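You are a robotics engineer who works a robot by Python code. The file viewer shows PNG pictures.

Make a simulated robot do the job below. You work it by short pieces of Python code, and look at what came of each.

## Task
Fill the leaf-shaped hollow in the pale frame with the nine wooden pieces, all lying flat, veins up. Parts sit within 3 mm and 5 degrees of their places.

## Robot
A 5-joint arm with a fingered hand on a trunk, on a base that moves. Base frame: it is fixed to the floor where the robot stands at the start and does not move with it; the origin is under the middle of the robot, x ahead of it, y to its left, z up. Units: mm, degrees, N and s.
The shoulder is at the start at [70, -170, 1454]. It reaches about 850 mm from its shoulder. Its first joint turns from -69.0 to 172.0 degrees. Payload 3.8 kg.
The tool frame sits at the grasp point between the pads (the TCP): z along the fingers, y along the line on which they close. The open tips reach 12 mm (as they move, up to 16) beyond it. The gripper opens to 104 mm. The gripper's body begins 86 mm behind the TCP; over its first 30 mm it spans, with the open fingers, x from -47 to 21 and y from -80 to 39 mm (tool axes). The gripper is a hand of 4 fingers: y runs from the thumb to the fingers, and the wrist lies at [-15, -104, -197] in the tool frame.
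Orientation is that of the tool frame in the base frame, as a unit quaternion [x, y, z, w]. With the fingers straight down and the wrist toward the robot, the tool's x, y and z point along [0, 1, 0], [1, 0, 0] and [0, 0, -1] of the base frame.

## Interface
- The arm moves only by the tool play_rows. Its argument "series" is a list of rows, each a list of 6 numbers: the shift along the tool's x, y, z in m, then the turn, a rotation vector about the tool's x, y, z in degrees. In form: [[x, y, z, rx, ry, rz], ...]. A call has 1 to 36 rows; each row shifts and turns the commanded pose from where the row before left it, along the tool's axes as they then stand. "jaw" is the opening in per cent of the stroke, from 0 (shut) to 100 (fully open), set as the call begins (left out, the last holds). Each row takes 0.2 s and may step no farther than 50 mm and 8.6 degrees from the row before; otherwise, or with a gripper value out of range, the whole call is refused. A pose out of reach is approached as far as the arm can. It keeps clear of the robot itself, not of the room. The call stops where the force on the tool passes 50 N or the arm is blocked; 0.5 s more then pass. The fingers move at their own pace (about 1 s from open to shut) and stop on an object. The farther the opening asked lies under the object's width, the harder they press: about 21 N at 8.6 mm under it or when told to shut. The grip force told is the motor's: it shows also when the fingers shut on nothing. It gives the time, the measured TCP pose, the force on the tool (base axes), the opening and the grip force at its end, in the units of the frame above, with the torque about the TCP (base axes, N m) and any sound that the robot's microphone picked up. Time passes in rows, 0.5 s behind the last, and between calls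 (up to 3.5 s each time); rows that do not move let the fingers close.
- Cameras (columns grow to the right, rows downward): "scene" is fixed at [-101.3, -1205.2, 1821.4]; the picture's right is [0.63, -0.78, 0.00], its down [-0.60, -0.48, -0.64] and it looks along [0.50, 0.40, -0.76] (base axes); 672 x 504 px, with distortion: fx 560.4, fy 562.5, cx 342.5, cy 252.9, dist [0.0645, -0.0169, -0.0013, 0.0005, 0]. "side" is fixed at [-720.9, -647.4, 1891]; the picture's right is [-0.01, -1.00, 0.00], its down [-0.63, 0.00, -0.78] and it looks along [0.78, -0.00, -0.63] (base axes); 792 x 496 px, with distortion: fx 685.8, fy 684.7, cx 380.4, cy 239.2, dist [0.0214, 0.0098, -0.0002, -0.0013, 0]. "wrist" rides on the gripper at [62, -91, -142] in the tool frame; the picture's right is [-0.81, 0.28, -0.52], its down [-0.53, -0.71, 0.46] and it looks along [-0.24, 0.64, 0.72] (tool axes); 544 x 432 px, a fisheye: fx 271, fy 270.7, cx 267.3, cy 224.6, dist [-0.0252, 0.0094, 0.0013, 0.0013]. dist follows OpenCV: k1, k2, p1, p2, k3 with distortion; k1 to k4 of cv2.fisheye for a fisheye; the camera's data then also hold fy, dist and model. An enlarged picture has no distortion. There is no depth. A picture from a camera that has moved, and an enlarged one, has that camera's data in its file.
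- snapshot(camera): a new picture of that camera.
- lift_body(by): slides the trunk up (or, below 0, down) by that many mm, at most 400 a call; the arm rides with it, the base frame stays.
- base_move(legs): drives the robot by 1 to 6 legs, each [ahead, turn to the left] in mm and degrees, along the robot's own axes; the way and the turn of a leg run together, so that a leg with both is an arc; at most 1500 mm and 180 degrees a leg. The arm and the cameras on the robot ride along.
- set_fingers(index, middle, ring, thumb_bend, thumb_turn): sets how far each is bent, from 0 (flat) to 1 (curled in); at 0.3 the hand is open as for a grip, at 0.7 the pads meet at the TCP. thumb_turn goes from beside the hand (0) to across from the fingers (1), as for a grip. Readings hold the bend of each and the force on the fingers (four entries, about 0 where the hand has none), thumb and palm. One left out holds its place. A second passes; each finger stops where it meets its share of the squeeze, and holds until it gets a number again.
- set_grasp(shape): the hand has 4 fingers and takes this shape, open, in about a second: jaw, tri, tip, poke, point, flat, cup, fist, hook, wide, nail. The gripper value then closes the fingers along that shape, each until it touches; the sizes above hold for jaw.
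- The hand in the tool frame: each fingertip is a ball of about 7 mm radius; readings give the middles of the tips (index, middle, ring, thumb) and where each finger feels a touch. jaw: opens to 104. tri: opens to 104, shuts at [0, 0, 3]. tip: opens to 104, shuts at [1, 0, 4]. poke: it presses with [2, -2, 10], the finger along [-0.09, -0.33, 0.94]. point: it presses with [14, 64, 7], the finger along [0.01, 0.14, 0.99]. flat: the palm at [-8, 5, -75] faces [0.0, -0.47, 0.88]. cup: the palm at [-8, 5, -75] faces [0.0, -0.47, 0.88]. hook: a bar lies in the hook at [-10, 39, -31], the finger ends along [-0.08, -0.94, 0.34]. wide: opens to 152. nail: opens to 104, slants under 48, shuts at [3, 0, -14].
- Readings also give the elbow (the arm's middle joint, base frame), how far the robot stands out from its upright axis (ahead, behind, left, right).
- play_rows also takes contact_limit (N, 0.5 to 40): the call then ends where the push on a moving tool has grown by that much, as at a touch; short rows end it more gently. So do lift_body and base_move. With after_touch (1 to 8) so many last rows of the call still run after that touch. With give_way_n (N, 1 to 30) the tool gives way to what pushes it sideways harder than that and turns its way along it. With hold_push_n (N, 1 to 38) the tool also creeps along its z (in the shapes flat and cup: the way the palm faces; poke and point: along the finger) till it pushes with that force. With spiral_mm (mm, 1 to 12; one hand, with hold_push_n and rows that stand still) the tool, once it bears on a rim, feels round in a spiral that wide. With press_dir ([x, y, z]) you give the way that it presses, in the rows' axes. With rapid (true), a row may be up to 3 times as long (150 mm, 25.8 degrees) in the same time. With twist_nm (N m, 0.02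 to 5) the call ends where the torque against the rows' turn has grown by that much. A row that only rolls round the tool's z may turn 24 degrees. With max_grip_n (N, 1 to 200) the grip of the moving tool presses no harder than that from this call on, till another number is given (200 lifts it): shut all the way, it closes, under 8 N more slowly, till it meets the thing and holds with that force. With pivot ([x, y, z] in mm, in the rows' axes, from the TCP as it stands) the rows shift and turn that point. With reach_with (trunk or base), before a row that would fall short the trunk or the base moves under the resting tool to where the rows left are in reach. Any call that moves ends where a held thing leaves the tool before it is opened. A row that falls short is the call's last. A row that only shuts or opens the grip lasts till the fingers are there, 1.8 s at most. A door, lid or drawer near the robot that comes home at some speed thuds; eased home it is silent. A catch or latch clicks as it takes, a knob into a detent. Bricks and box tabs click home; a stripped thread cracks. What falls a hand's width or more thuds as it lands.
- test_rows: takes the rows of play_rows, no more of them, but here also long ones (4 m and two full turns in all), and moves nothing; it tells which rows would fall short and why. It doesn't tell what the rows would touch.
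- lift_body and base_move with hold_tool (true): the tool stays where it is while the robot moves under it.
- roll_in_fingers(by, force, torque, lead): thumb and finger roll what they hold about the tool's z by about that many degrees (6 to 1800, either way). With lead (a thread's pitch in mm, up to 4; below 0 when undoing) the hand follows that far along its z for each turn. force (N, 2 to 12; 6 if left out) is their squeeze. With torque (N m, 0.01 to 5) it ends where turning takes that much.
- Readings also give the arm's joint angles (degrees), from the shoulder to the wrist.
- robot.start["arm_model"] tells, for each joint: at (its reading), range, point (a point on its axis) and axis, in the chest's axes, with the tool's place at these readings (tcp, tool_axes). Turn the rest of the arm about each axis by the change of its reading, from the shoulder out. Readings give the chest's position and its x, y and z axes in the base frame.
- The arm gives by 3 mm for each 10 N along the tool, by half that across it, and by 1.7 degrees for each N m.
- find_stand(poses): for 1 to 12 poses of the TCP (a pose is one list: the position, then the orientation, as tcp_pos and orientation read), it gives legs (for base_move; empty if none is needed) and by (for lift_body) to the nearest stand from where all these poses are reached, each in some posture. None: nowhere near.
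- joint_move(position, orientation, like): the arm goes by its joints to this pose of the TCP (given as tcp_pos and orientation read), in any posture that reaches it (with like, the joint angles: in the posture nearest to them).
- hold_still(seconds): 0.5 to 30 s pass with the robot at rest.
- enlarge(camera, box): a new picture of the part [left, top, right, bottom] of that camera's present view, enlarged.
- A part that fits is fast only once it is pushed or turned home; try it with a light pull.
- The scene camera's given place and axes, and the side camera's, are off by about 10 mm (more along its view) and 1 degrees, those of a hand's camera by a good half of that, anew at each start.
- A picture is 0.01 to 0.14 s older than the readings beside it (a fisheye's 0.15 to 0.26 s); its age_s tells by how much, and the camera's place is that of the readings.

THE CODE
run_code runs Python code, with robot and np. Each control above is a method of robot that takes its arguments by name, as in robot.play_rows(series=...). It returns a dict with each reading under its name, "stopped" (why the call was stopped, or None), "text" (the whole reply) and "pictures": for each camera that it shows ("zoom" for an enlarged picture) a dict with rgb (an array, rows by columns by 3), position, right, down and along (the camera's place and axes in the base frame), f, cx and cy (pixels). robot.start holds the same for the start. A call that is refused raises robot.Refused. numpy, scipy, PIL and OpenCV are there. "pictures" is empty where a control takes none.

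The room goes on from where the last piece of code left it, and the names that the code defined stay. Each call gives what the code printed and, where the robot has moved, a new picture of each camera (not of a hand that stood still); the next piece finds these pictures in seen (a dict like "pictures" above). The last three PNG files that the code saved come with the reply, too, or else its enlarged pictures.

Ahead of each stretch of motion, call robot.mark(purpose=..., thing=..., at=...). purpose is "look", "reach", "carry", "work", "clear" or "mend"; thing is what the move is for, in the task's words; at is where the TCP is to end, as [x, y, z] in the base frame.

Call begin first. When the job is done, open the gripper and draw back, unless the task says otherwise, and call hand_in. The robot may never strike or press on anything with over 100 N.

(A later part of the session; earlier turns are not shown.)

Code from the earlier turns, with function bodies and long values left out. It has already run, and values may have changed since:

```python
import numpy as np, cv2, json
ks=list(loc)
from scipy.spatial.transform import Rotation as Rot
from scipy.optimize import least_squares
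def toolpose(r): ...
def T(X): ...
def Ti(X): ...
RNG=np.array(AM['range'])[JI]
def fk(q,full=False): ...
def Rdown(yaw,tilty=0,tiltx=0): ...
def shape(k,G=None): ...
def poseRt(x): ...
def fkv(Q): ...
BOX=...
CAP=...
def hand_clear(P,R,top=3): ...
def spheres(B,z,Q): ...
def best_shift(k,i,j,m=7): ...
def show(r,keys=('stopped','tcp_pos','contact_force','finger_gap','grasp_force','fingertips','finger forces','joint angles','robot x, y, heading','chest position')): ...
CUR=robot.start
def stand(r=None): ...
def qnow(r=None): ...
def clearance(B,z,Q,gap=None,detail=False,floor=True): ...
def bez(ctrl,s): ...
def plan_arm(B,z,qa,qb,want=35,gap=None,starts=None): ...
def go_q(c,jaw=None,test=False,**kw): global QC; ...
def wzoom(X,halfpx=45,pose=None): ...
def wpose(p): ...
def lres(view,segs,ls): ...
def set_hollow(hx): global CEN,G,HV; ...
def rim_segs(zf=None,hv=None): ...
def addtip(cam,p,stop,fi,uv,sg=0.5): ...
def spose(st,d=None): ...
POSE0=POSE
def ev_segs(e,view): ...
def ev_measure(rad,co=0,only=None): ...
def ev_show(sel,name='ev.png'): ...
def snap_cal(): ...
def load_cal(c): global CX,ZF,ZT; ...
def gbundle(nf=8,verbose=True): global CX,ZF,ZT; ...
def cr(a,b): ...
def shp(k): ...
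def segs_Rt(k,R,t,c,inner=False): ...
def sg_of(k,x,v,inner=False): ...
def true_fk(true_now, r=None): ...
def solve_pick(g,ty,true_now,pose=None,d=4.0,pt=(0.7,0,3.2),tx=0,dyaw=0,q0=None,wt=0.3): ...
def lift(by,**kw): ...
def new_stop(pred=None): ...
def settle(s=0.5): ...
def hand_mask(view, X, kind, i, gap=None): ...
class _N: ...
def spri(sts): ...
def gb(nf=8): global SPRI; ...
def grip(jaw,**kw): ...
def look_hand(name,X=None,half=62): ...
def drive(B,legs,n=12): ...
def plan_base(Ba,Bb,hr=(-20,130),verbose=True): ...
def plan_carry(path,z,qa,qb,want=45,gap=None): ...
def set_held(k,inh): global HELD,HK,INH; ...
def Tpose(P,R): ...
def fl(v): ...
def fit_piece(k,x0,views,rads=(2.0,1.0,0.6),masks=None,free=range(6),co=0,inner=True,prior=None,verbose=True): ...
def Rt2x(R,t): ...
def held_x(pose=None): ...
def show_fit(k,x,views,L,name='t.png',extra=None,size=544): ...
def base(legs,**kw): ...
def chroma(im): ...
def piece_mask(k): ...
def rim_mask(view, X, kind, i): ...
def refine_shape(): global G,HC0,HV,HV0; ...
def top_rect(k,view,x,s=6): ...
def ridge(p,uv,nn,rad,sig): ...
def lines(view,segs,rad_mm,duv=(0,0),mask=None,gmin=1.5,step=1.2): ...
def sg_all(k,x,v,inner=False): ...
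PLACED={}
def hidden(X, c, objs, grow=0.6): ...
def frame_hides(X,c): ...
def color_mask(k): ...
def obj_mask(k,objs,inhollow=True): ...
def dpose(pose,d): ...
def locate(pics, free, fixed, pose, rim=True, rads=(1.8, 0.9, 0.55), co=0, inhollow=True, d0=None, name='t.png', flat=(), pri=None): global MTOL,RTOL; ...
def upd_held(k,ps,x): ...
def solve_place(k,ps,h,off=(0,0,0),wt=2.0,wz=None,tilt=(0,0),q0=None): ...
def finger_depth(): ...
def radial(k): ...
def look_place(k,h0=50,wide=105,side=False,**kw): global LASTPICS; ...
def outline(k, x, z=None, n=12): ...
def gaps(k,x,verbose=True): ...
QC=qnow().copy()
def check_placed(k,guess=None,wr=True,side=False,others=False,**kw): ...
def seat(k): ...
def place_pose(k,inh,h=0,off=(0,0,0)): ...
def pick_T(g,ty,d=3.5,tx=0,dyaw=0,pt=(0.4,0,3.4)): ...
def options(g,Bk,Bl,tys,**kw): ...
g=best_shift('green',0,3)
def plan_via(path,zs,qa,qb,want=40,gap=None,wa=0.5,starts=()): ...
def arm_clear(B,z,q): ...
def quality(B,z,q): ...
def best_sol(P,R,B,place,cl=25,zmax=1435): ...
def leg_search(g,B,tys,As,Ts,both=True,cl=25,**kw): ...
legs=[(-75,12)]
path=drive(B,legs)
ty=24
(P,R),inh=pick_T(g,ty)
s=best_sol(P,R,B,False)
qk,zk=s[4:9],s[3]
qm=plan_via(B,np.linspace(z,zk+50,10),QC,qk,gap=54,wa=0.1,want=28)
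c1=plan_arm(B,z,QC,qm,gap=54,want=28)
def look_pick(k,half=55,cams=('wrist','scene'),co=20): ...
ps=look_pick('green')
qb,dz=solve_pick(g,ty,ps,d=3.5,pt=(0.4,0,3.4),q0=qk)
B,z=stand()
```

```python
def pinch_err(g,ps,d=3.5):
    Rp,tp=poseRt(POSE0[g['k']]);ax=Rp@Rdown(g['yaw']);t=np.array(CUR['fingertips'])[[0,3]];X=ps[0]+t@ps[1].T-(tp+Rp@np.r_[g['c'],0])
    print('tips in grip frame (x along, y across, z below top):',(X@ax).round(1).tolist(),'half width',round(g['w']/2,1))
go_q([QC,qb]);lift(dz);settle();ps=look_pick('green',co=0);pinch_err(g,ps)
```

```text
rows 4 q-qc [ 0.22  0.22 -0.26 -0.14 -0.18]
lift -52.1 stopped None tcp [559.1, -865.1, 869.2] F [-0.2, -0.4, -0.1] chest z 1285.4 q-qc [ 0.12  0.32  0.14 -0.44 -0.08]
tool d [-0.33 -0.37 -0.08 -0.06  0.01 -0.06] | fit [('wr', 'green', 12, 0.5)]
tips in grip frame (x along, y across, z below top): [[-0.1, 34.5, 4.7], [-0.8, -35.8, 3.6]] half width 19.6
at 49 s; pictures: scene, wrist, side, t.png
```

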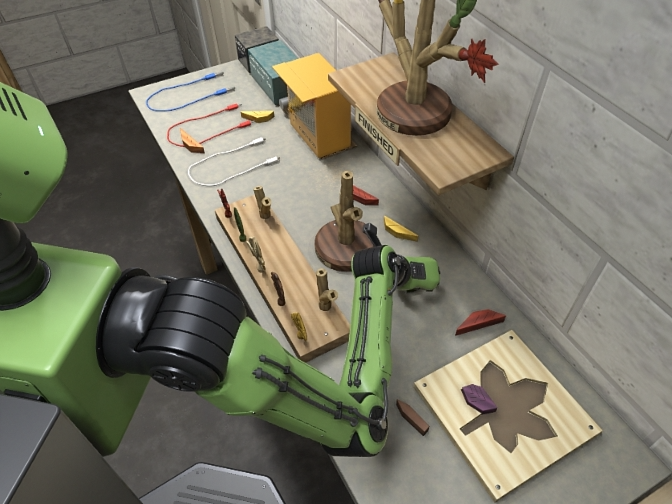

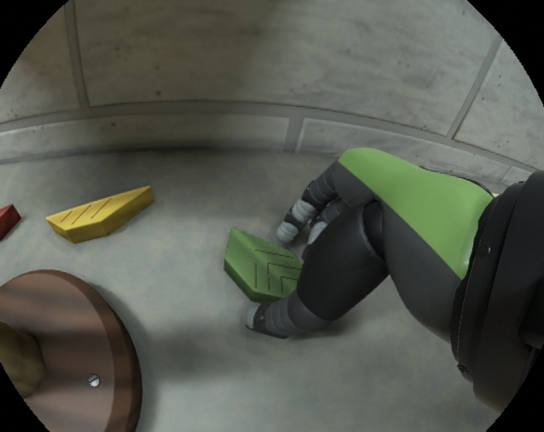

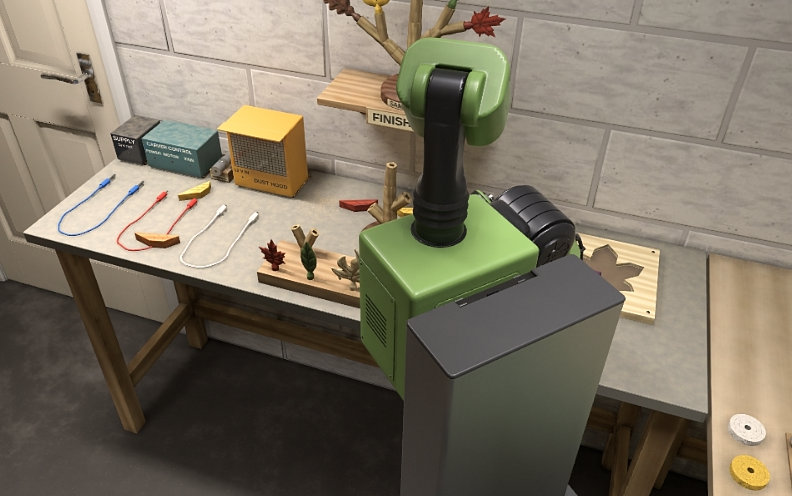

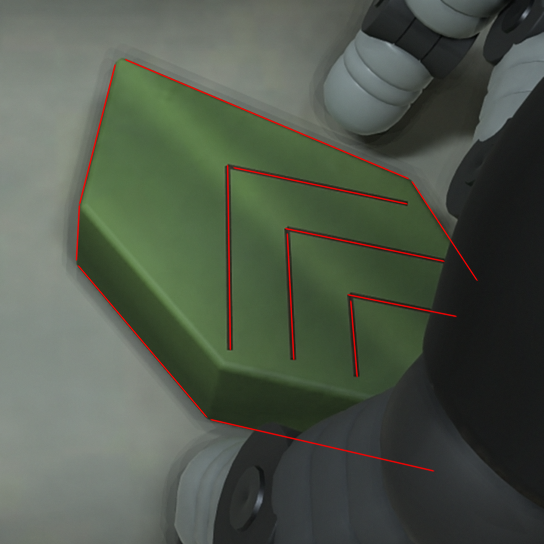

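```python
def q_shift(q,dP,w=1.0):
    p,R=fk(q);f=lambda u:np.r_[(fk(u)[0]-p-dP)*3,np.degrees(Rot.from_matrix(fk(u)[1]@R.T).as_rotvec())*w,(u-q)*0.05,np.maximum(0,2-np.minimum(u-RNG[:,0],RNG[:,1]-u))*5]
    return least_squares(f,q).x
def plan_arm(B,z,qa,qb,want=35,gap=None,up=0,down=0):
    s=np.linspace(0,1,30);ce=clearance(B,z,np.array([qa,qb]),gap)
    need=np.minimum(want,np.minimum(ce[0]-1+s*120,ce[1]-1+(1-s)*120))
    A=[qa]+([q_shift(qa,[0,0,up])] if up else []);Bq=([q_shift(qb,[0,0,down])] if down else [])+[qb];a,b=A[-1],Bq[0]
    def ctrl(x): return A+[a+(b-a)/3+x[:5],a+2*(b-a)/3+x[5:]]+Bq
    def res(x):
        Q=bez(ctrl(x),s);p,R,_,_=fkv(Q)
        return np.r_[np.maximum(need-clearance(B,z,Q,gap),0)*3,np.maximum(0,3-np.minimum(Q-RNG[:,0],RNG[:,1]-Q)).ravel()*10,np.linalg.norm(np.diff(p,axis=0),axis=1)*0.25,x*0.2]
    best=None
    for x0 in [np.zeros(10),np.tile([10,10,15,0,0.],2),np.tile([-15,0,30,0,0.],2)]:
        o=least_squares(res,x0,x_scale=10,max_nfev=40)
        if best is None or o.cost<best.cost: best=o
        if np.max(need-clearance(B,z,bez(ctrl(o.x),s),gap))<3: break
    c=ctrl(best.x);Q=bez(c,np.linspace(0,1,60));short=np.max(need-clearance(B,z,bez(c,s),gap))
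    print('arm path: clearance',clearance(B,z,Q[6:-6],gap,True),'len',round(np.linalg.norm(np.diff(fkv(Q)[0],axis=0),axis=1).sum()),'short',round(short))
    assert short<12
    return c
def take(k,ps):
    r=grip(0,max_grip_n=8);print(r.get('touch'));Rp,tp=poseRt(POSE0[k]);set_held(k,(ps[1].T@(tp-ps[0]),ps[1].T@Rp));return r
take('green',ps)
robot.mark(purpose='carry',thing='green piece',at=fl(place_pose('green',INH,4)[0]))
B,z=stand();s=best_sol(*Tpose(*place_pose('green',INH,0)),B,True);print(s);qpl,zpl=s[4:9],s[3];zh=min(zpl+48,1480)
qm=plan_via(B,np.linspace(z,zh,10),QC,qpl,want=35,wa=0.6)
c1=plan_arm(B,z,QC,qm,up=45);c2=plan_arm(B,zh,qm,qpl);print(spheres(B,z,bez(c1,np.linspace(0,1,8)))[2]);go_q(c1,test=True)
```

```text
{'stopped': None, 'contact_force': [-0.3, -0.3, -0.6], 'finger_gap': 34.3, 'grasp_force': 7.7, 'fingertips': [[0.0, 22.5, 4.1], [-8.8, -3.8, -52.6], [-24.7, -7.0, -61.1], [0.3, -25.9, 2.6]], 'finger forces': [6.6, 0.0, 0.0, 0.1, 6.8, 0.0]}
[[0.0, 19.3, 4.1], None, None, [0.7, -21.5, 2.8]]
[ 184.59 -740.01   49.62 1422.4   -42.8    58.55   56.86   24.38  102.4    23.2     0.92    5.68  118.45]
via q [-12.02  56.76  96.78 -42.37  97.07] tcp(robot) [ 506.97 -525.82  913.03] tool z [ 0.53 -0.01 -0.85] [(38, 'table', 33, 0), (39, 'brk1', 30, 8), (39, 'wall', 30, 0)]
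arm path: clearance [(14, 'table', 33, 0), (45, 'wall', 30, 47), (60, 'tr', 0, 0)] len 146 short 0
arm path: clearance [(45, 'wall', 28, 0), (46, 'frame', 34, 47), (61, 'brk1', 30, 0)] len 361 short -4
[[ 831.85 -602.74  867.17]
 [ 838.18 -607.91  889.02]
 [ 850.98 -620.53  903.14]
 [ 865.91 -635.64  910.9 ]
 [ 879.99 -650.79  913.61]
 [ 891.98 -665.35  912.88]
 [ 902.44 -679.74  911.33]
 [ 913.59 -694.5   913.03]]
7 every row is in reach
fingertips at the last pose, as now bent (base frame): [[623.0, -990.0, 918.0], [571.0, -999.0, 954.0], [560.0, -1013.0, 953.0], [582.0, -967.0, 903.0]]
at 50 s; pictures: scene, wrist, side
```

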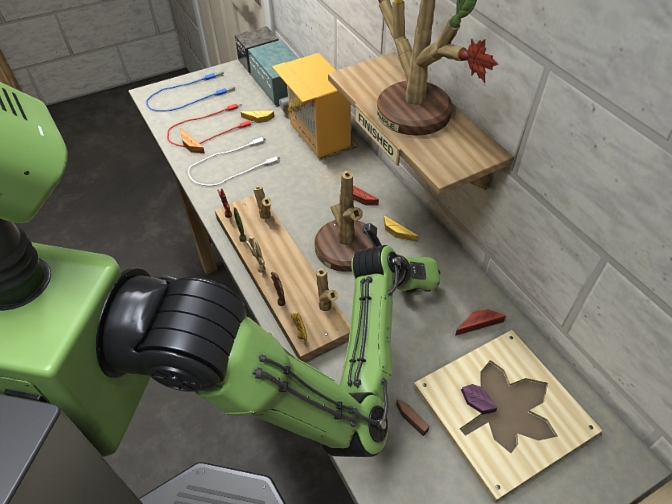

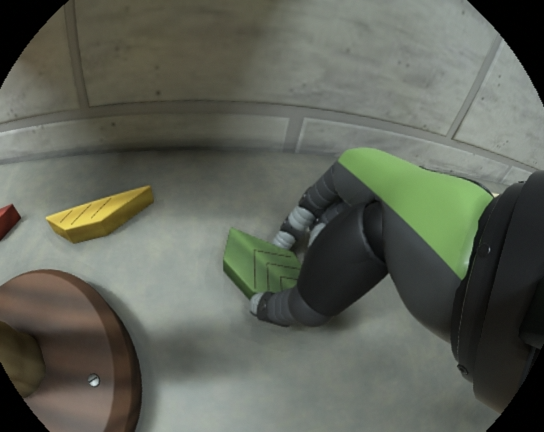

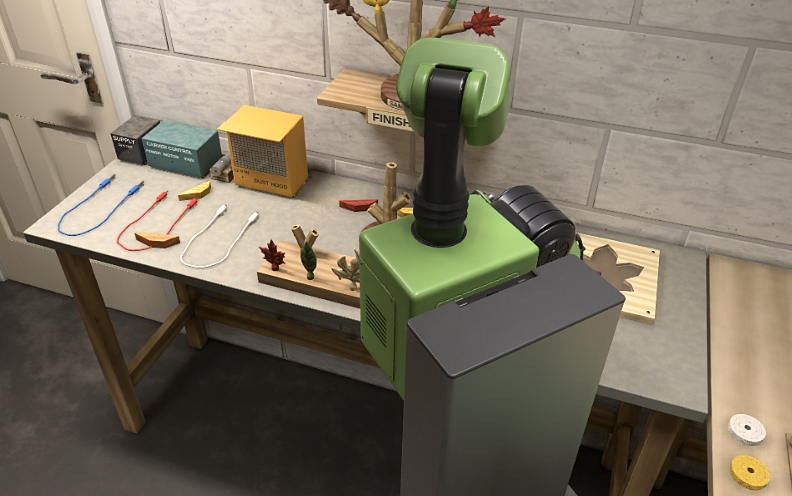

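```python
BOX['wall']=([970,-3000,0],[1200,3000,3000])
def set_loose(exclude=()):
    for k in ks:
        CAP.pop('p_'+k,None)
        if k in exclude or k==HK: continue
        x=PLACED.get(k,POSE0[k]);R,t=poseRt(x);V=shape(k);d=V[np.argmax(np.linalg.norm(V,axis=1))];u=d/np.linalg.norm(d);a=V@u;r=16 if len(V)!=6 else 22
        CAP['p_'+k]=(T(t+R@np.r_[u*(a.min()+8),3-r]),T(t+R@np.r_[u*(a.max()-8),3-r]),r)
set_loose()
def plan_via(path,zs,qa,qb,want=40,gap=None,wa=0.5,starts=()):
    n=max(len(np.atleast_2d(path)),np.size(zs));path=np.broadcast_to(path,(n,3));zs=np.broadcast_to(zs,(n,))
    cl=lambda q:clearance(path,zs,np.tile(q,(n,1)),gap)
    for q,nm in((qa,'stay'),(qb,'goal')):
        if cl(q).min()>=want: print('via:',nm,round(cl(q).min()));return q
    pa,pb=fk(qa)[0],fk(qb)[0]
    def res(q):
        p,R=fk(q);return np.r_[np.maximum(want+4-cl(q),0)*2,(q-(wa*qa+(1-wa)*qb))*[.5,.5,.4,.3,.3],(p-pa)*0.2*np.sqrt(wa),(p-pb)*0.2*np.sqrt(1-wa),np.maximum(0,6-np.minimum(q-RNG[:,0],RNG[:,1]-q))*10,max(0,360-np.hypot(*p[:2]))]
    os_=[least_squares(res,q0,x_scale=10,max_nfev=40) for q0 in(qa,qb,(qa+qb)/2+[-20,10,25,0,0],np.array([-35,45,125,-50,60.]),*starts)];o=min(os_,key=lambda o:o.cost)
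    print('via q',o.x,'tcp(table)',spheres(path[0],zs[0],o.x)[2][0],'tool z',fk(o.x)[1][:,2],clearance(path,zs,np.tile(o.x,(n,1)),gap,True));return o.x
qm=plan_via(B,np.linspace(z,zh,10),QC,qpl,want=35,wa=0.5)
c1=plan_arm(B,z,QC,qm,up=45);c2=plan_arm(B,zh,qm,qpl);print(spheres(B,z,bez(c1,np.linspace(0,1,8)))[2])
```

```text
via q [-24.05  64.14 112.31 -49.16  91.22] tcp(table) [ 835.37 -691.38  912.96] tool z [ 0.37 -0.05 -0.93] [(37, 'p_redB', 33, 0), (37, 'table', 34, 0), (38, 'shelf', 13, 9)]
arm path: clearance [(14, 'table', 33, 0), (43, 'p_redB', 33, 47), (60, 'b2', 25, 0)] len 116 short 0
arm path: clearance [(37, 'p_purple', 35, 47), (50, 'frame', 35, 47), (60, 'brk1', 30, 0)] len 345 short 0
[[ 831.85 -602.74  867.17]
 [ 834.23 -607.71  889.03]
 [ 837.42 -620.29  903.15]
 [ 839.71 -635.55  911.08]
 [ 840.09 -650.85  914.26]
 [ 838.67 -665.38  914.17]
 [ 836.58 -679.09  912.86]
 [ 835.37 -691.38  912.96]]
at 50 s; pictures: none, as the robot has not moved
```

```python
go_q(c1);lift(zh-z);go_q(c2);show(settle());ps,x=look_place('green',h0=60,co=15);print(finger_depth())
```

```text
rows 8 q-qc [-0.15  0.56 -0.01 -0.24  0.58]
lift 185.0 stopped None tcp [530.9, -949.1, 1098.8] F [-0.5, -0.7, 0.5] chest z 1468.2 q-qc [-0.45  1.26  0.19 -0.24  1.48]
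rows 11 q-qc [-0.3   0.65  0.04 -0.08  0.7 ]
{'stopped': None, 'tcp_pos': [380.2, -1191.8, 928.6], 'contact_force': [0.7, -0.3, 0.1], 'finger_gap': 34.5, 'grasp_force': 7.9, 'fingertips': [[0.0, 22.5, 4.1], [-8.5, -2.8, -59.0], [-24.8, -3.5, -66.4], [0.3, -25.9, 2.6]], 'finger forces': [6.6, 0.0, 0.0, 0.0, 6.6, 0.0], 'joint angles': [-43.1, 59.1, 0.0, 56.9, 0.0, 24.2, 103.0], 'robot x, y, heading': [-92.7, -755.8, 28.0], 'chest position': [-95.5, -757.5, 1468.3]}
tool d [-1.87 -0.63 -1.18 -0.04 -0.    0.  ] | fit [('wr', 'green', 11, 0.6), ('wr', 'rim', 5, 0.7), ('wr', 'purple', 2, 0.1), ('wr', 'green', 11, 0.5), ('wr', 'rim', 15, 1.4), ('wr', 'purple', 11, 0.7), ('sc', 'green', 8, 0.3)]
   green vs slot [-0.05 -2.42 48.87 -0.14 -1.08  0.55] sd [0.13 0.05 0.24 0.1  0.17 0.25]
in-hand [7.68 0.67 1.47] change [ 0.51 -0.76 -0.42] [ 0.2  -0.89  0.15]
[[ 20.42  -9.79  -5.45]
 [-27.24  -1.27  -4.27]]
at 58 s; pictures: scene, wrist, side, t.png
```

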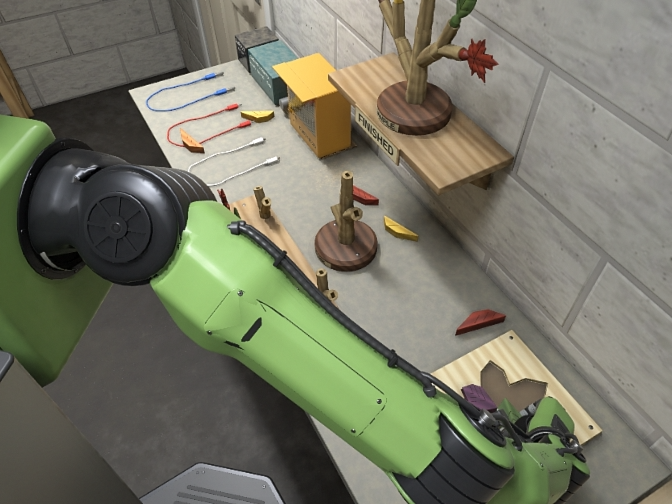

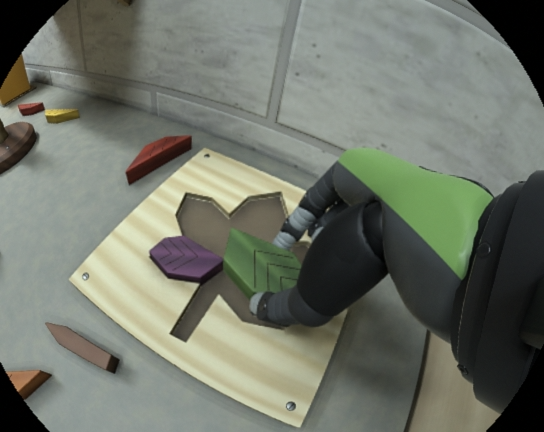

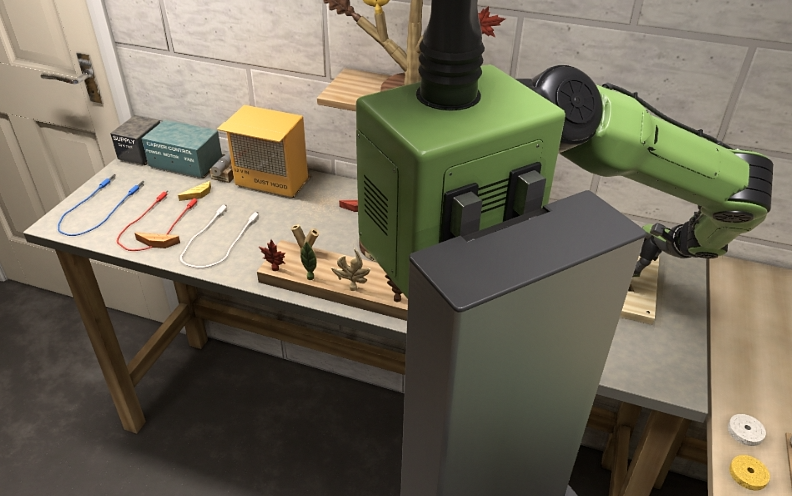

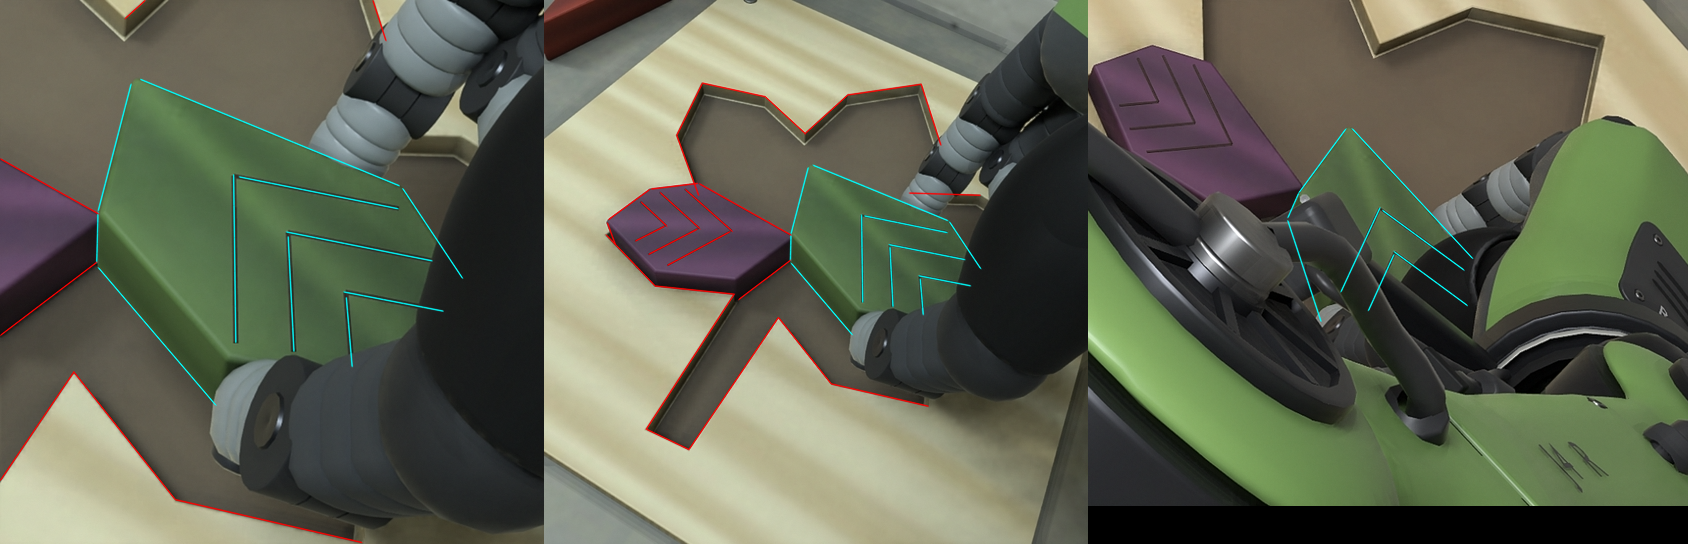

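```python
gaps('green',seat('green'))
qb,dz=solve_place('green',ps,11,off=(0,0,0));go_q([QC,qb]);lift(dz,contact_limit=3);settle();ps,x=look_place('green',h0=60);gaps('green',x);print(finger_depth())
```

```text
gaps green {'frame': [0.66, 0.66, 0.66, 0.66], 'notch': [0.69, 0.66], 'purple': 1.5}
place: dq [ 0.66 -0.53 -0.87  1.53 -0.12] dz -38.1 left [-0.    0.    0.   -0.   -0.01  0.01] h after rows 49.1
rows 2 q-qc [ 0.14  0.08 -0.28 -0.21 -0.18]
lift -38.1 stopped None tcp [379.1, -1190.5, 889.6] F [-0.4, -0.8, -0.3] chest z 1432.8 q-qc [ 0.14  0.08 -0.18 -0.11  0.12]
tool d [-1.38  0.87  0.09 -0.17 -0.01  0.22] | fit [('wr', 'green', 11, 0.7), ('wr', 'rim', 3, 0.7), ('wr', 'purple', 1, 0.1), ('wr', 'green', 11, 1.0), ('wr', 'rim', 14, 1.1), ('wr', 'purple', 10, 0.5), ('sc', 'green', 7, 0.8)]
   green vs slot [-0.56  0.47 11.21 -0.07  0.05 -0.62] sd [0.13 0.04 0.23 0.11 0.17 0.27]
in-hand [7.72 0.68 1.49] change [0.03 0.01 0.02] [-0.25  0.15 -0.3 ]
  gaps green {'frame': [1.27, 1.04, 0.21, 0.04], 'notch': [1.3, 0.08], 'purple': 1.25}
[[ 20.34  -9.9   -5.57]
 [-27.28  -1.23  -4.09]]
at 62 s; pictures: scene, wrist, side, t.png
```

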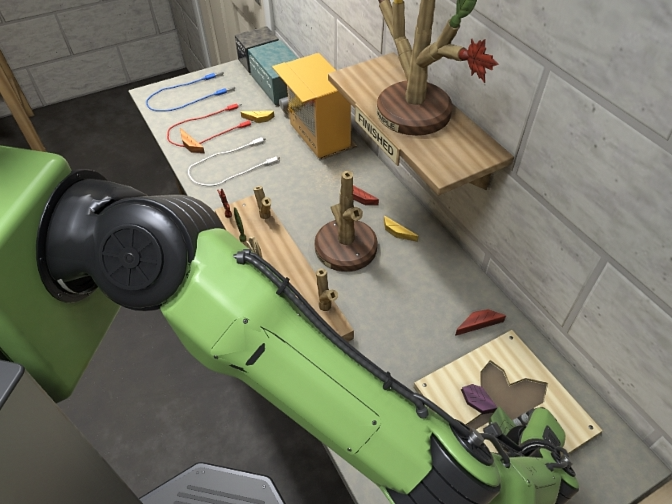

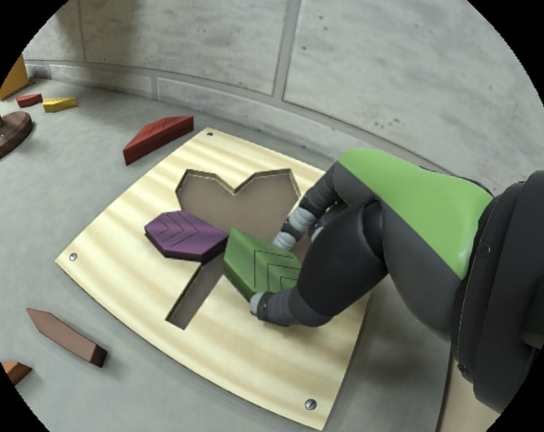

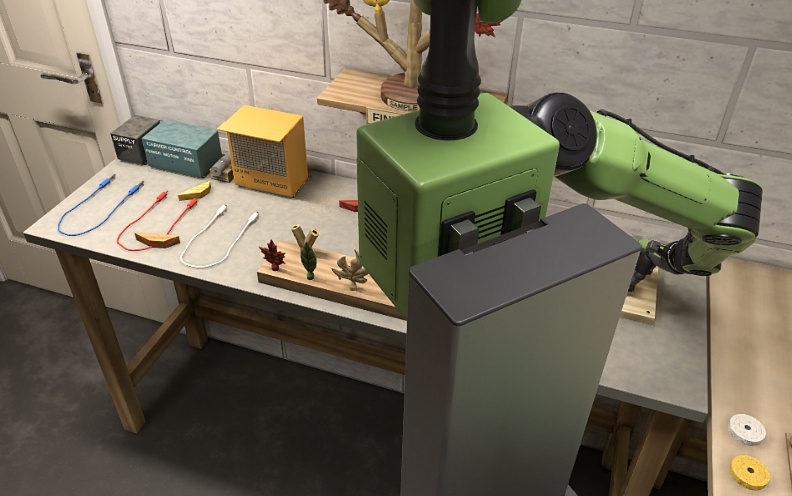

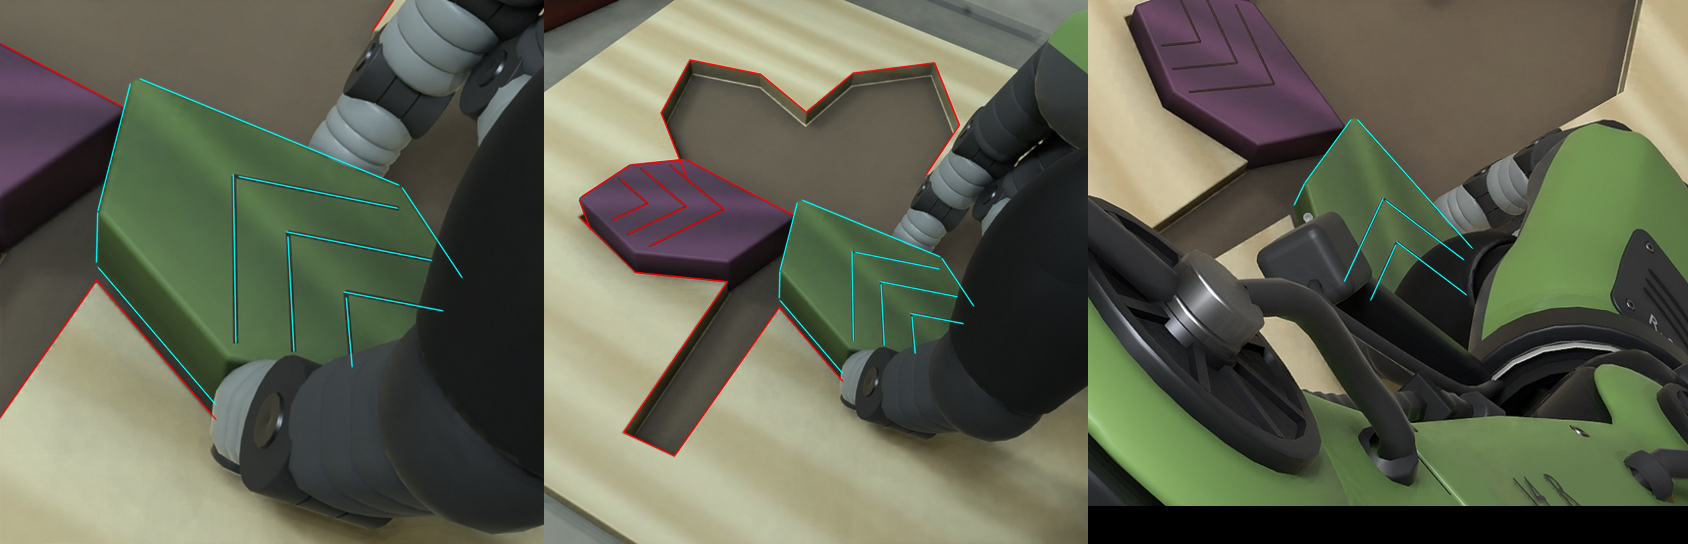

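```python
xb=x.copy();r=lift(-6.2,contact_limit=2.5);r=settle();print(r.get('mean force'),r['finger forces'])
ps,x=look_place('green',h0=60);gaps('green',x);print('moved',x-xb)
```

```text
lift -6.2 stopped the force on the tool changed by as much as was asked; the commanded pose is now the measured one tcp [379.4, -1190.8, 883.8] F [-0.4, 0.0, -0.3] chest z 1424.8 q-qc [-0.06  0.28 -0.18 -0.01  0.42]
[0.15, 0.12, 0.75] [6.7, 0.0, 0.0, 0.0, 7.5, 0.0]
tool d [-1.39  0.99 -1.25 -0.01  0.01 -0.07] | fit [('wr', 'green', 10, 0.6), ('wr', 'rim', 2, 0.9), ('wr', 'purple', 1, 0.6), ('wr', 'green', 10, 1.2), ('wr', 'rim', 14, 1.3), ('wr', 'purple', 11, 0.9), ('sc', 'green', 7, 0.6)]
   green vs slot [ 0.06  0.21  3.49 -0.02  0.23 -1.1 ] sd [0.15 0.04 0.27 0.11 0.18 0.32]
in-hand [7.56 1.09 2.07] change [-0.16  0.42  0.58] [-0.45  0.19 -0.21]
  gaps green {'frame': [0.67, 0.71, 0.94, 0.77], 'notch': [0.67, 0.78], 'purple': 1.08}
moved [ 0.63 -0.26 -7.72  0.04  0.17 -0.48]
at 64 s; pictures: scene, wrist, side, t.png
```

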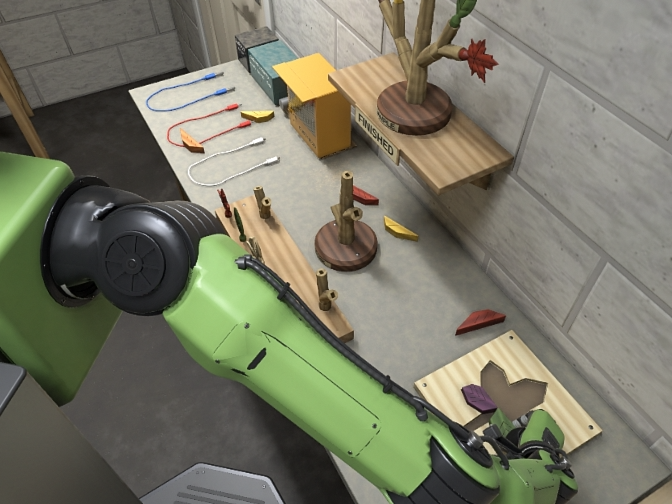

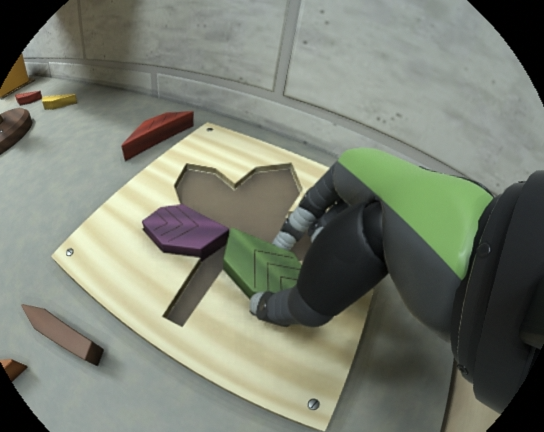

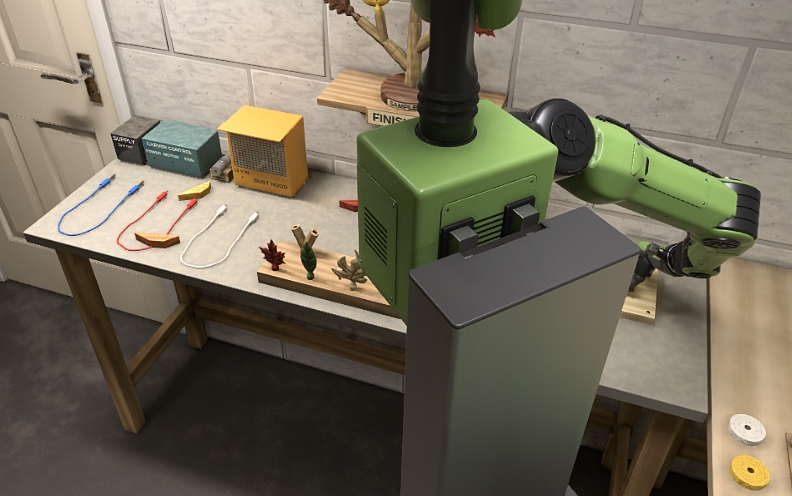

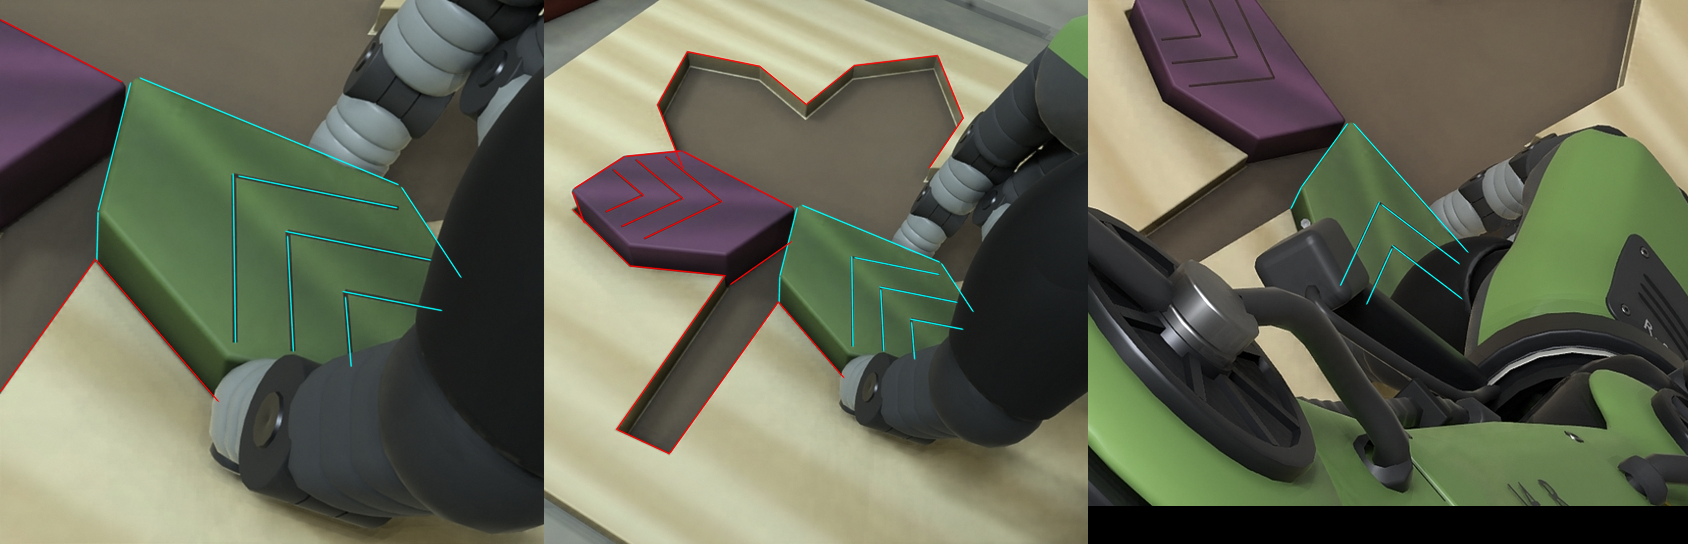

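```python
QC=qnow().copy()
qb,dz=solve_place('green',ps,x[2]-seat('green')[2]+0.8,off=(*(1.0*radial('green')),0),wz=3,wt=1.0,tilt=x[4:]);go_q([QC,qb]);print(CUR['contact_force'],CUR['finger forces'])
robot.mark(purpose='clear',thing='green piece',at=fl(np.array(CUR['tcp_pos'])+[0,0,55]))
grip(45);set_held(None,None);B,z=stand();lift(1482-z);settle();ps=check_placed('green',others=True)
```

```text
place: dq [-0.21  0.16 -0.08  0.26  0.27] dz 0.0 left [ 0.   -0.   -0.    0.    0.11  0.15] h after rows 4.3
rows 2 q-qc [ 0.01  0.04 -0.02  0.04 -0.17]
[-0.5, 0.3, 0.3] [6.9, 0.0, 0.0, 0.0, 6.6, 0.0]
{'stopped': None, 'contact_force': [0.0, -0.2, 0.1], 'finger_gap': 46.6, 'grasp_force': 0.1, 'fingertips': [[-0.4, 29.1, 4.2], [-9.2, -3.9, -48.3], [-24.6, -6.7, -56.1], [-0.1, -31.4, 2.8]], 'finger forces': [0.0, 0.0, 0.0, 0.1, 0.0, 0.1]}
lift 57.3 stopped None tcp [378.4, -1191.5, 939.3] F [0.1, -0.6, 0.3] chest z 1483.6 q-qc [ 0.21 -0.26 -0.12 -0.06 -0.37]
tool d [-1.69  0.84  1.24  0.07 -0.13 -0.02] | fit [('wr', 'green', 6, 1.0), ('wr', 'purple', 1, 0.6), ('wr', 'rim', 2, 1.0), ('wr', 'green', 6, 1.7), ('wr', 'purple', 10, 0.4), ('wr', 'rim', 14, 1.4), ('sc', 'purple', 8, 0.5)]
   green vs slot [-0.45  0.02  0.01  0.39  0.01 -1.39] sd [0.27 0.06 0.58 0.15 0.31 0.74]
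   purple vs slot [ 0.37 -0.59  0.29  0.11 -0.26  0.6 ] sd [0.28 0.1  0.49 0.2  0.37 0.28]
  gaps green {'frame': [0.57, 0.53, 0.61, 0.49], 'notch': [0.7, 0.52], 'purple': 1.51}
at 68 s; pictures: scene, wrist, side, t.png
```

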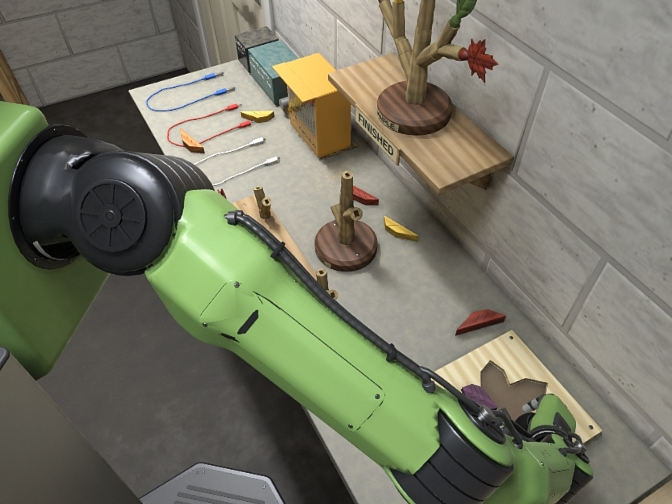

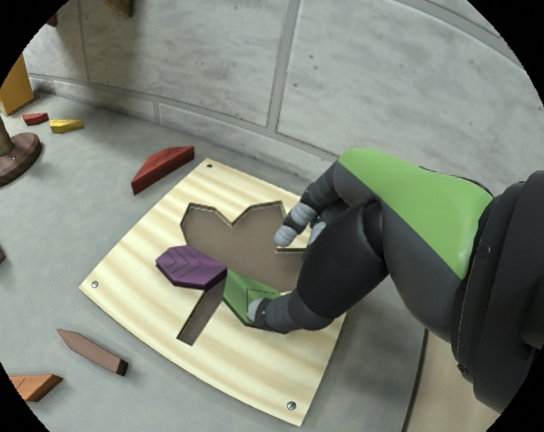

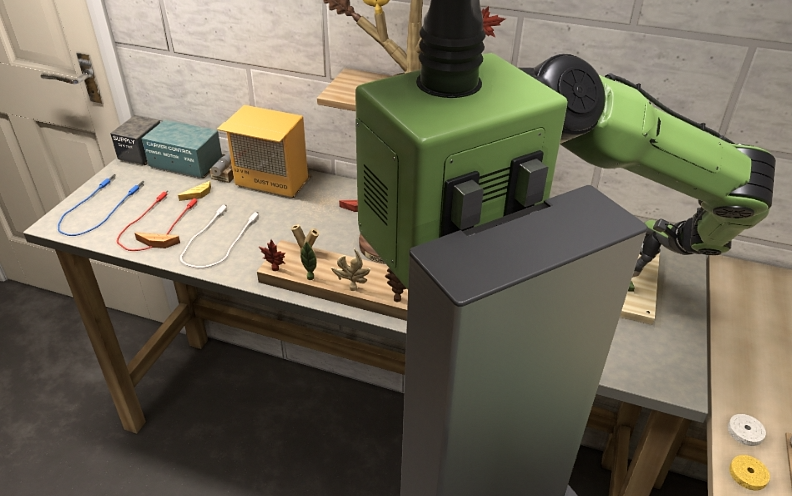

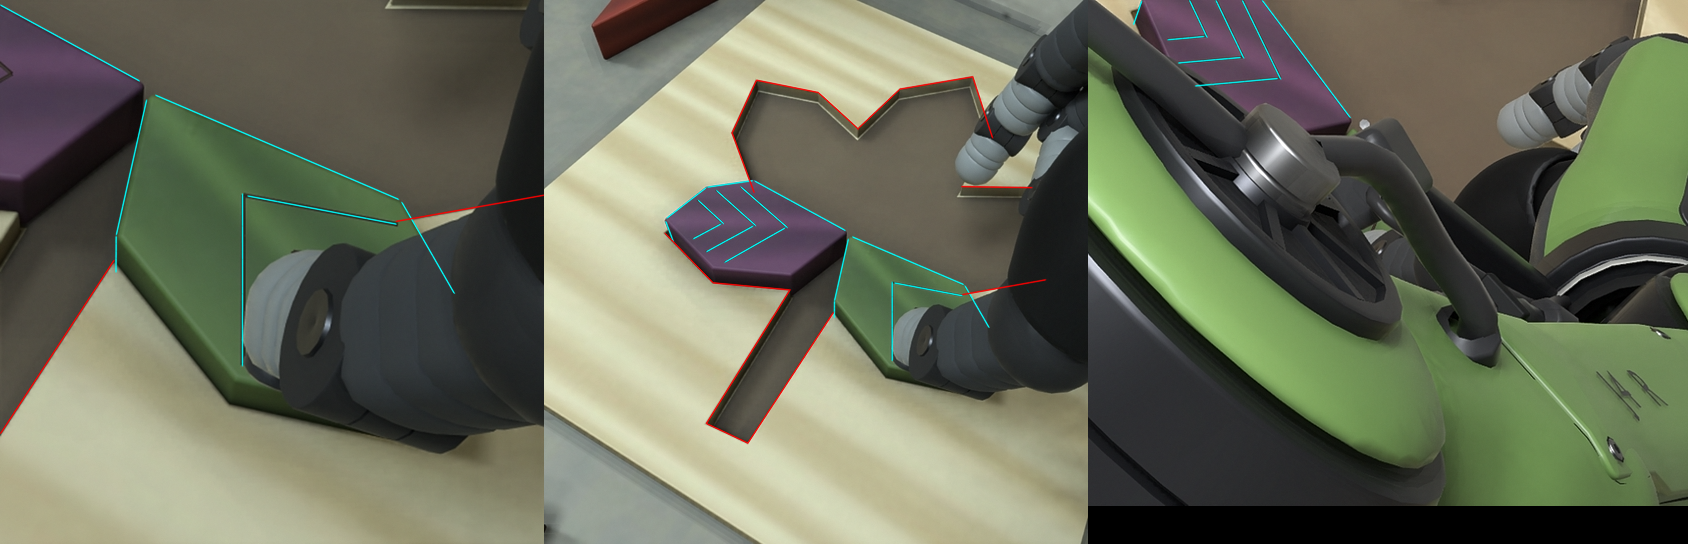

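```python
for k in PLACED: PLACED[k][4:]=0;PLACED[k][2]=seat(k)[2]
B,z=stand();print(B,z)
GR={'yelA':[best_shift('yelA',2,0,12),best_shift('yelA',0,2,12)],'yelB':[best_shift('yelB',0,2,9)],'redB':[best_shift('redB',2,0,9)],'orgB':[best_shift('orgB',0,2,13),best_shift('orgB',2,0,13)],'redA':[best_shift('redA',0,2)],'orgA':[best_shift('orgA',0,2),best_shift('orgA',2,0)],'stem':[best_shift('stem',1,3),best_shift('stem',3,1)]}
def table_at(B,names,tys=range(-35,36,5),cl=22):
    for k in names:
        set_loose(exclude=[k])
        for gi,g in enumerate(GR[k]):
            pk=[];pl=[]
            for ty in tys:
                (P,R),inh=pick_T(g,ty)
                if best_sol(P,R,B,False,cl) is not None: pk.append(ty)
                if hand_clear(P,R)[0][0]>15 and best_sol(*Tpose(*place_pose(k,inh,6)),B,True,12) is not None: pl.append(ty)
            print(' ',k,gi,'pick',pk,'place',pl)
table_at(B,['redB','orgB','stem','yelB','redA','yelA','orgA'])
for k in['orgB','stem']:
    set_loose(exclude=[k])
    for g in GR[k]: print(k,g['i'],g['j']);out=leg_search(g,B,range(-30,31,5),range(-90,151,30),range(-40,21,5),cl=22)
```

```text
[ 183.86 -739.23   49.62] 1483.5
  redB 0 pick [-35, -30, -25, -20, -15, -10, -5, 0] place [-35, -30, -25, -20, -15, -10, -5, 0]
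  orgB 0 pick [10, 15] place [-30, -25]
  orgB 1 pick [] place [-35]
  stem 0 pick [-25] place []
  stem 1 pick [] place [-25, -20, -15]
  yelB 0 pick [] place []
  redA 0 pick [] place [-15, -10, -5]
  yelA 0 pick [] place [20]
  yelA 1 pick [] place []
  orgA 0 pick [] place [-35, -30, -25, -20, -15, -10, -5]
  orgA 1 pick [] place [30, 35]
orgB 0 2
-17 (-5, 0, -10) [ 183.86 -739.23   39.62 1363.97  -52.05   50.63  125.88  -36.94   43.44   13.95    1.84   11.79   47.85] 
       [1408.24   -0.96   36.98   84.04  -77.72   74.97   37.28    1.31   15.37   36.95]
-16 (-5, 30, -10) [ 205.19 -718.18   39.62 1412.72  -51.78   40.74  116.88  -28.13   33.55   14.22    1.51   13.96   47.85] 
       [1432.16   -6.07   37.43   84.01  -73.62   78.09   41.38    1.14   14.57   36.95]
-15 (0, 0, -10) [ 183.86 -739.23   39.62 1356.48  -55.07   58.26  125.29  -31.57   54.03   10.93    1.35    6.56   44.28] 
       [1433.47   -3.16   36.28   81.02  -69.05   79.16   45.95    1.18   15.53   35.36]
-8 (-10, 0, -10) [ 183.86 -739.23   39.62 1415.45  -45.2    34.66  116.92  -35.32   24.15   20.8     3.28   39.55   51.37] 
       [1374.79    1.62   38.07   87.62  -87.16   70.45   27.84    1.52   15.89   38.05]
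-4 (0, -30, -10) [ 162.53 -760.27   39.62 1320.94  -54.32   69.13  130.2   -36.82   64.92   11.68    1.43    5.3    44.28] 
       [1409.47    1.95   35.76   80.86  -73.02   76.11   41.98    1.34   16.34   35.36]
-2 (-5, -30, -10) [ 162.53 -760.27   39.62 1312.71  -52.35   65.35  133.72  -44.62   58.17   10.28    1.92    8.34   47.85] 
       [1377.11    4.51   36.74   84.48  -82.54   71.68   32.46    1.56   16.82   36.95]
orgB 2 0
stem 1 3
1 (20, -30, -5) [ 163.45 -761.2    44.62 1417.56  -45.23   53.1    96.69  -12.74   89.64   20.77    1.16    9.08   38.91] 
       [1418.18  -13.1    38.99   90.1   -91.65  143.09   23.35    1.11   12.6    40.74]
11 (15, 0, -10) [ 183.86 -739.23   39.62 1393.52  -47.55   57.19  106.06  -21.94   87.09   18.45    1.3     8.7    37.59] 
       [1412.6   -10.42   37.23   92.05  -95.31  134.7    19.69    1.28   13.66   40.16]
16 (20, 0, -10) [ 183.86 -739.23   39.62 1396.89  -47.66   56.85  102.3   -14.14   89.77   18.34    1.08    6.96   38.91] 
       [1383.5   -14.21   40.15   99.59  -97.18  140.05   17.82    1.27   12.82   40.74]
19 (25, -30, -5) [ 163.45 -761.2    44.62 1417.92  -45.12   52.8    93.06   -5.19   92.34   20.88    0.98    7.5    40.11] 
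       [1385.24  -17.21   42.36   98.15  -94.34  148.85   20.66    1.1    11.79   41.15]
21 (15, -30, -10) [ 162.53 -760.27   39.62 1354.91  -48.63   66.81  111.76  -27.14   96.75   17.37    1.28    6.1    37.59] 
       [1382.28   -5.34   37.51   93.38 -100.67  131.6    14.33    1.51   14.85   40.16]
23 (20, -30, -10) [ 162.53 -760.27   39.62 1363.66  -47.92   64.36  107.36  -19.06   97.27   18.08    1.14    5.48   38.91] 
       [1355.15   -8.59   40.14  100.38 -102.26  136.43   12.74    1.5    13.98   40.74]
stem 3 1
at 68 s; pictures: none, as the robot has not moved
```

```python
k='redB';g=GR[k][0];set_loose(exclude=[k]);options(g,B,B,[-20,-15,-10,-5])
```

```text
-20 hand [(45, 'wall', 12), (97, 'p_purple', 0)]
    pick  [1247.82  -48.37  100.84   86.05    5.49   67.98   17.63    0.99    1.24   44.62]
    place [1338.79  -50.45   81.34   65.35   32.57   41.13   15.55    0.97    3.43   49.96]
-15 hand [(40, 'wall', 12), (104, 'p_purple', 9)]
    pick  [1242.25  -49.6   103.02   82.18   12.86   73.1    16.4     1.03    2.06   39.74]
    place [1323.84  -52.74   85.08   62.97   38.01   47.46   13.26    1.02    3.81   53.15]
-10 hand [(35, 'wall', 12), (109, 'p_purple', 9)]
    pick  [1232.86  -50.41  104.88   78.13   20.59   77.87   15.59    1.12    2.94   34.96]
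    place [1307.04  -54.61   88.41   59.95   44.22   53.31   11.39    1.11    4.39   56.2 ]
-5 hand [(30, 'wall', 7), (113, 'p_purple', 9)]
    pick  [1219.12  -50.81  106.54   73.89   28.65   82.44   15.19    1.24    3.93   29.95]
    place [1287.51  -56.08   91.39   56.36   51.12   58.79    9.92    1.24    5.15   59.1 ]
at 68 s; pictures: none, as the robot has not moved
```

```python
def approach(g,ty,d=3.2,hover=24,want=30,wa=0.1,cl=22,dry=False,sol=None,**kw):
    global JAW,QK,ZK
    k=g['k'];set_loose(exclude=[k]);B,z=stand();(P,R),inh=pick_T(g,ty,d,**kw);s=best_sol(P,R,B,False,cl,1470) if sol is None else sol;print('pick sol',s);QK,ZK=s[4:9],s[3]
    JAW=(g['w']+14)/1.04;gap=g['w']+14;zh=ZK+hover
    cs=clearance(B,np.linspace(ZK+45,max(z,ZK+46),10),np.tile(QK,(10,1)),gap).min();direct=z>ZK+45 and cs>=min(want,s[12]-3)
    qm=QK if direct else plan_via(B,np.linspace(z,ZK+50,10),QC,QK,gap=gap,wa=wa,want=want)
    c1=plan_arm(B,z,QC,qm,gap=gap,want=want) if abs(qm-QC).max()>0 else None;c2=None if direct else plan_arm(B,ZK+50,qm,QK,gap=gap,want=want)
    if dry: return
    robot.mark(purpose='reach',thing=NAME[k],at=fl(Ti(P)))
    if c1 is not None: go_q(c1,jaw=JAW)
    if direct: lift(zh-z)
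    else:
        if abs(ZK+50-z)>8: lift(ZK+50-z)
        go_q(c2,jaw=JAW)
    settle();ps=look_pick(k,half=75);pinch_err(g,ps);return ps
NAME={'redB':'long red piece','orgA':'long orange piece','orgB':'short orange piece','redA':'short red piece','yelA':'yellow piece for the left lobe','yelB':'yellow piece for the right lobe','stem':'brown stem piece','green':'green piece','purple':'purple piece'}
ty=-10;ps=approach(g,ty)
```

```text
pick sol [ 183.86 -739.23   49.62 1233.16  -50.41  104.88   78.13   20.59   77.87   15.59    1.12    2.94   34.96]
arm path: clearance [(42, 'wall', 7, 47), (65, 'p_green', 27, 0), (72, 'p_purple', 26, 0)] len 305 short -5
rows 12 q-qc [ 0.01  0.02 -0.03  0.01 -0.17]
lift -226.3 stopped None tcp [563.0, -1029.6, 897.7] F [0.3, -0.6, 0.6] chest z 1253.6 q-qc [ 0.21 -0.08 -0.13  0.21 -0.07]
tool d [-0.53 -0.22 -0.73 -0.08  0.01 -0.06] | fit [('wr', 'redB', 7, 0.4)]
tips in grip frame (x along, y across, z below top): [[-2.5, 26.6, -18.9], [-2.4, -30.3, -18.9]] half width 14.0
at 75 s; pictures: scene, wrist, side, t.png
```

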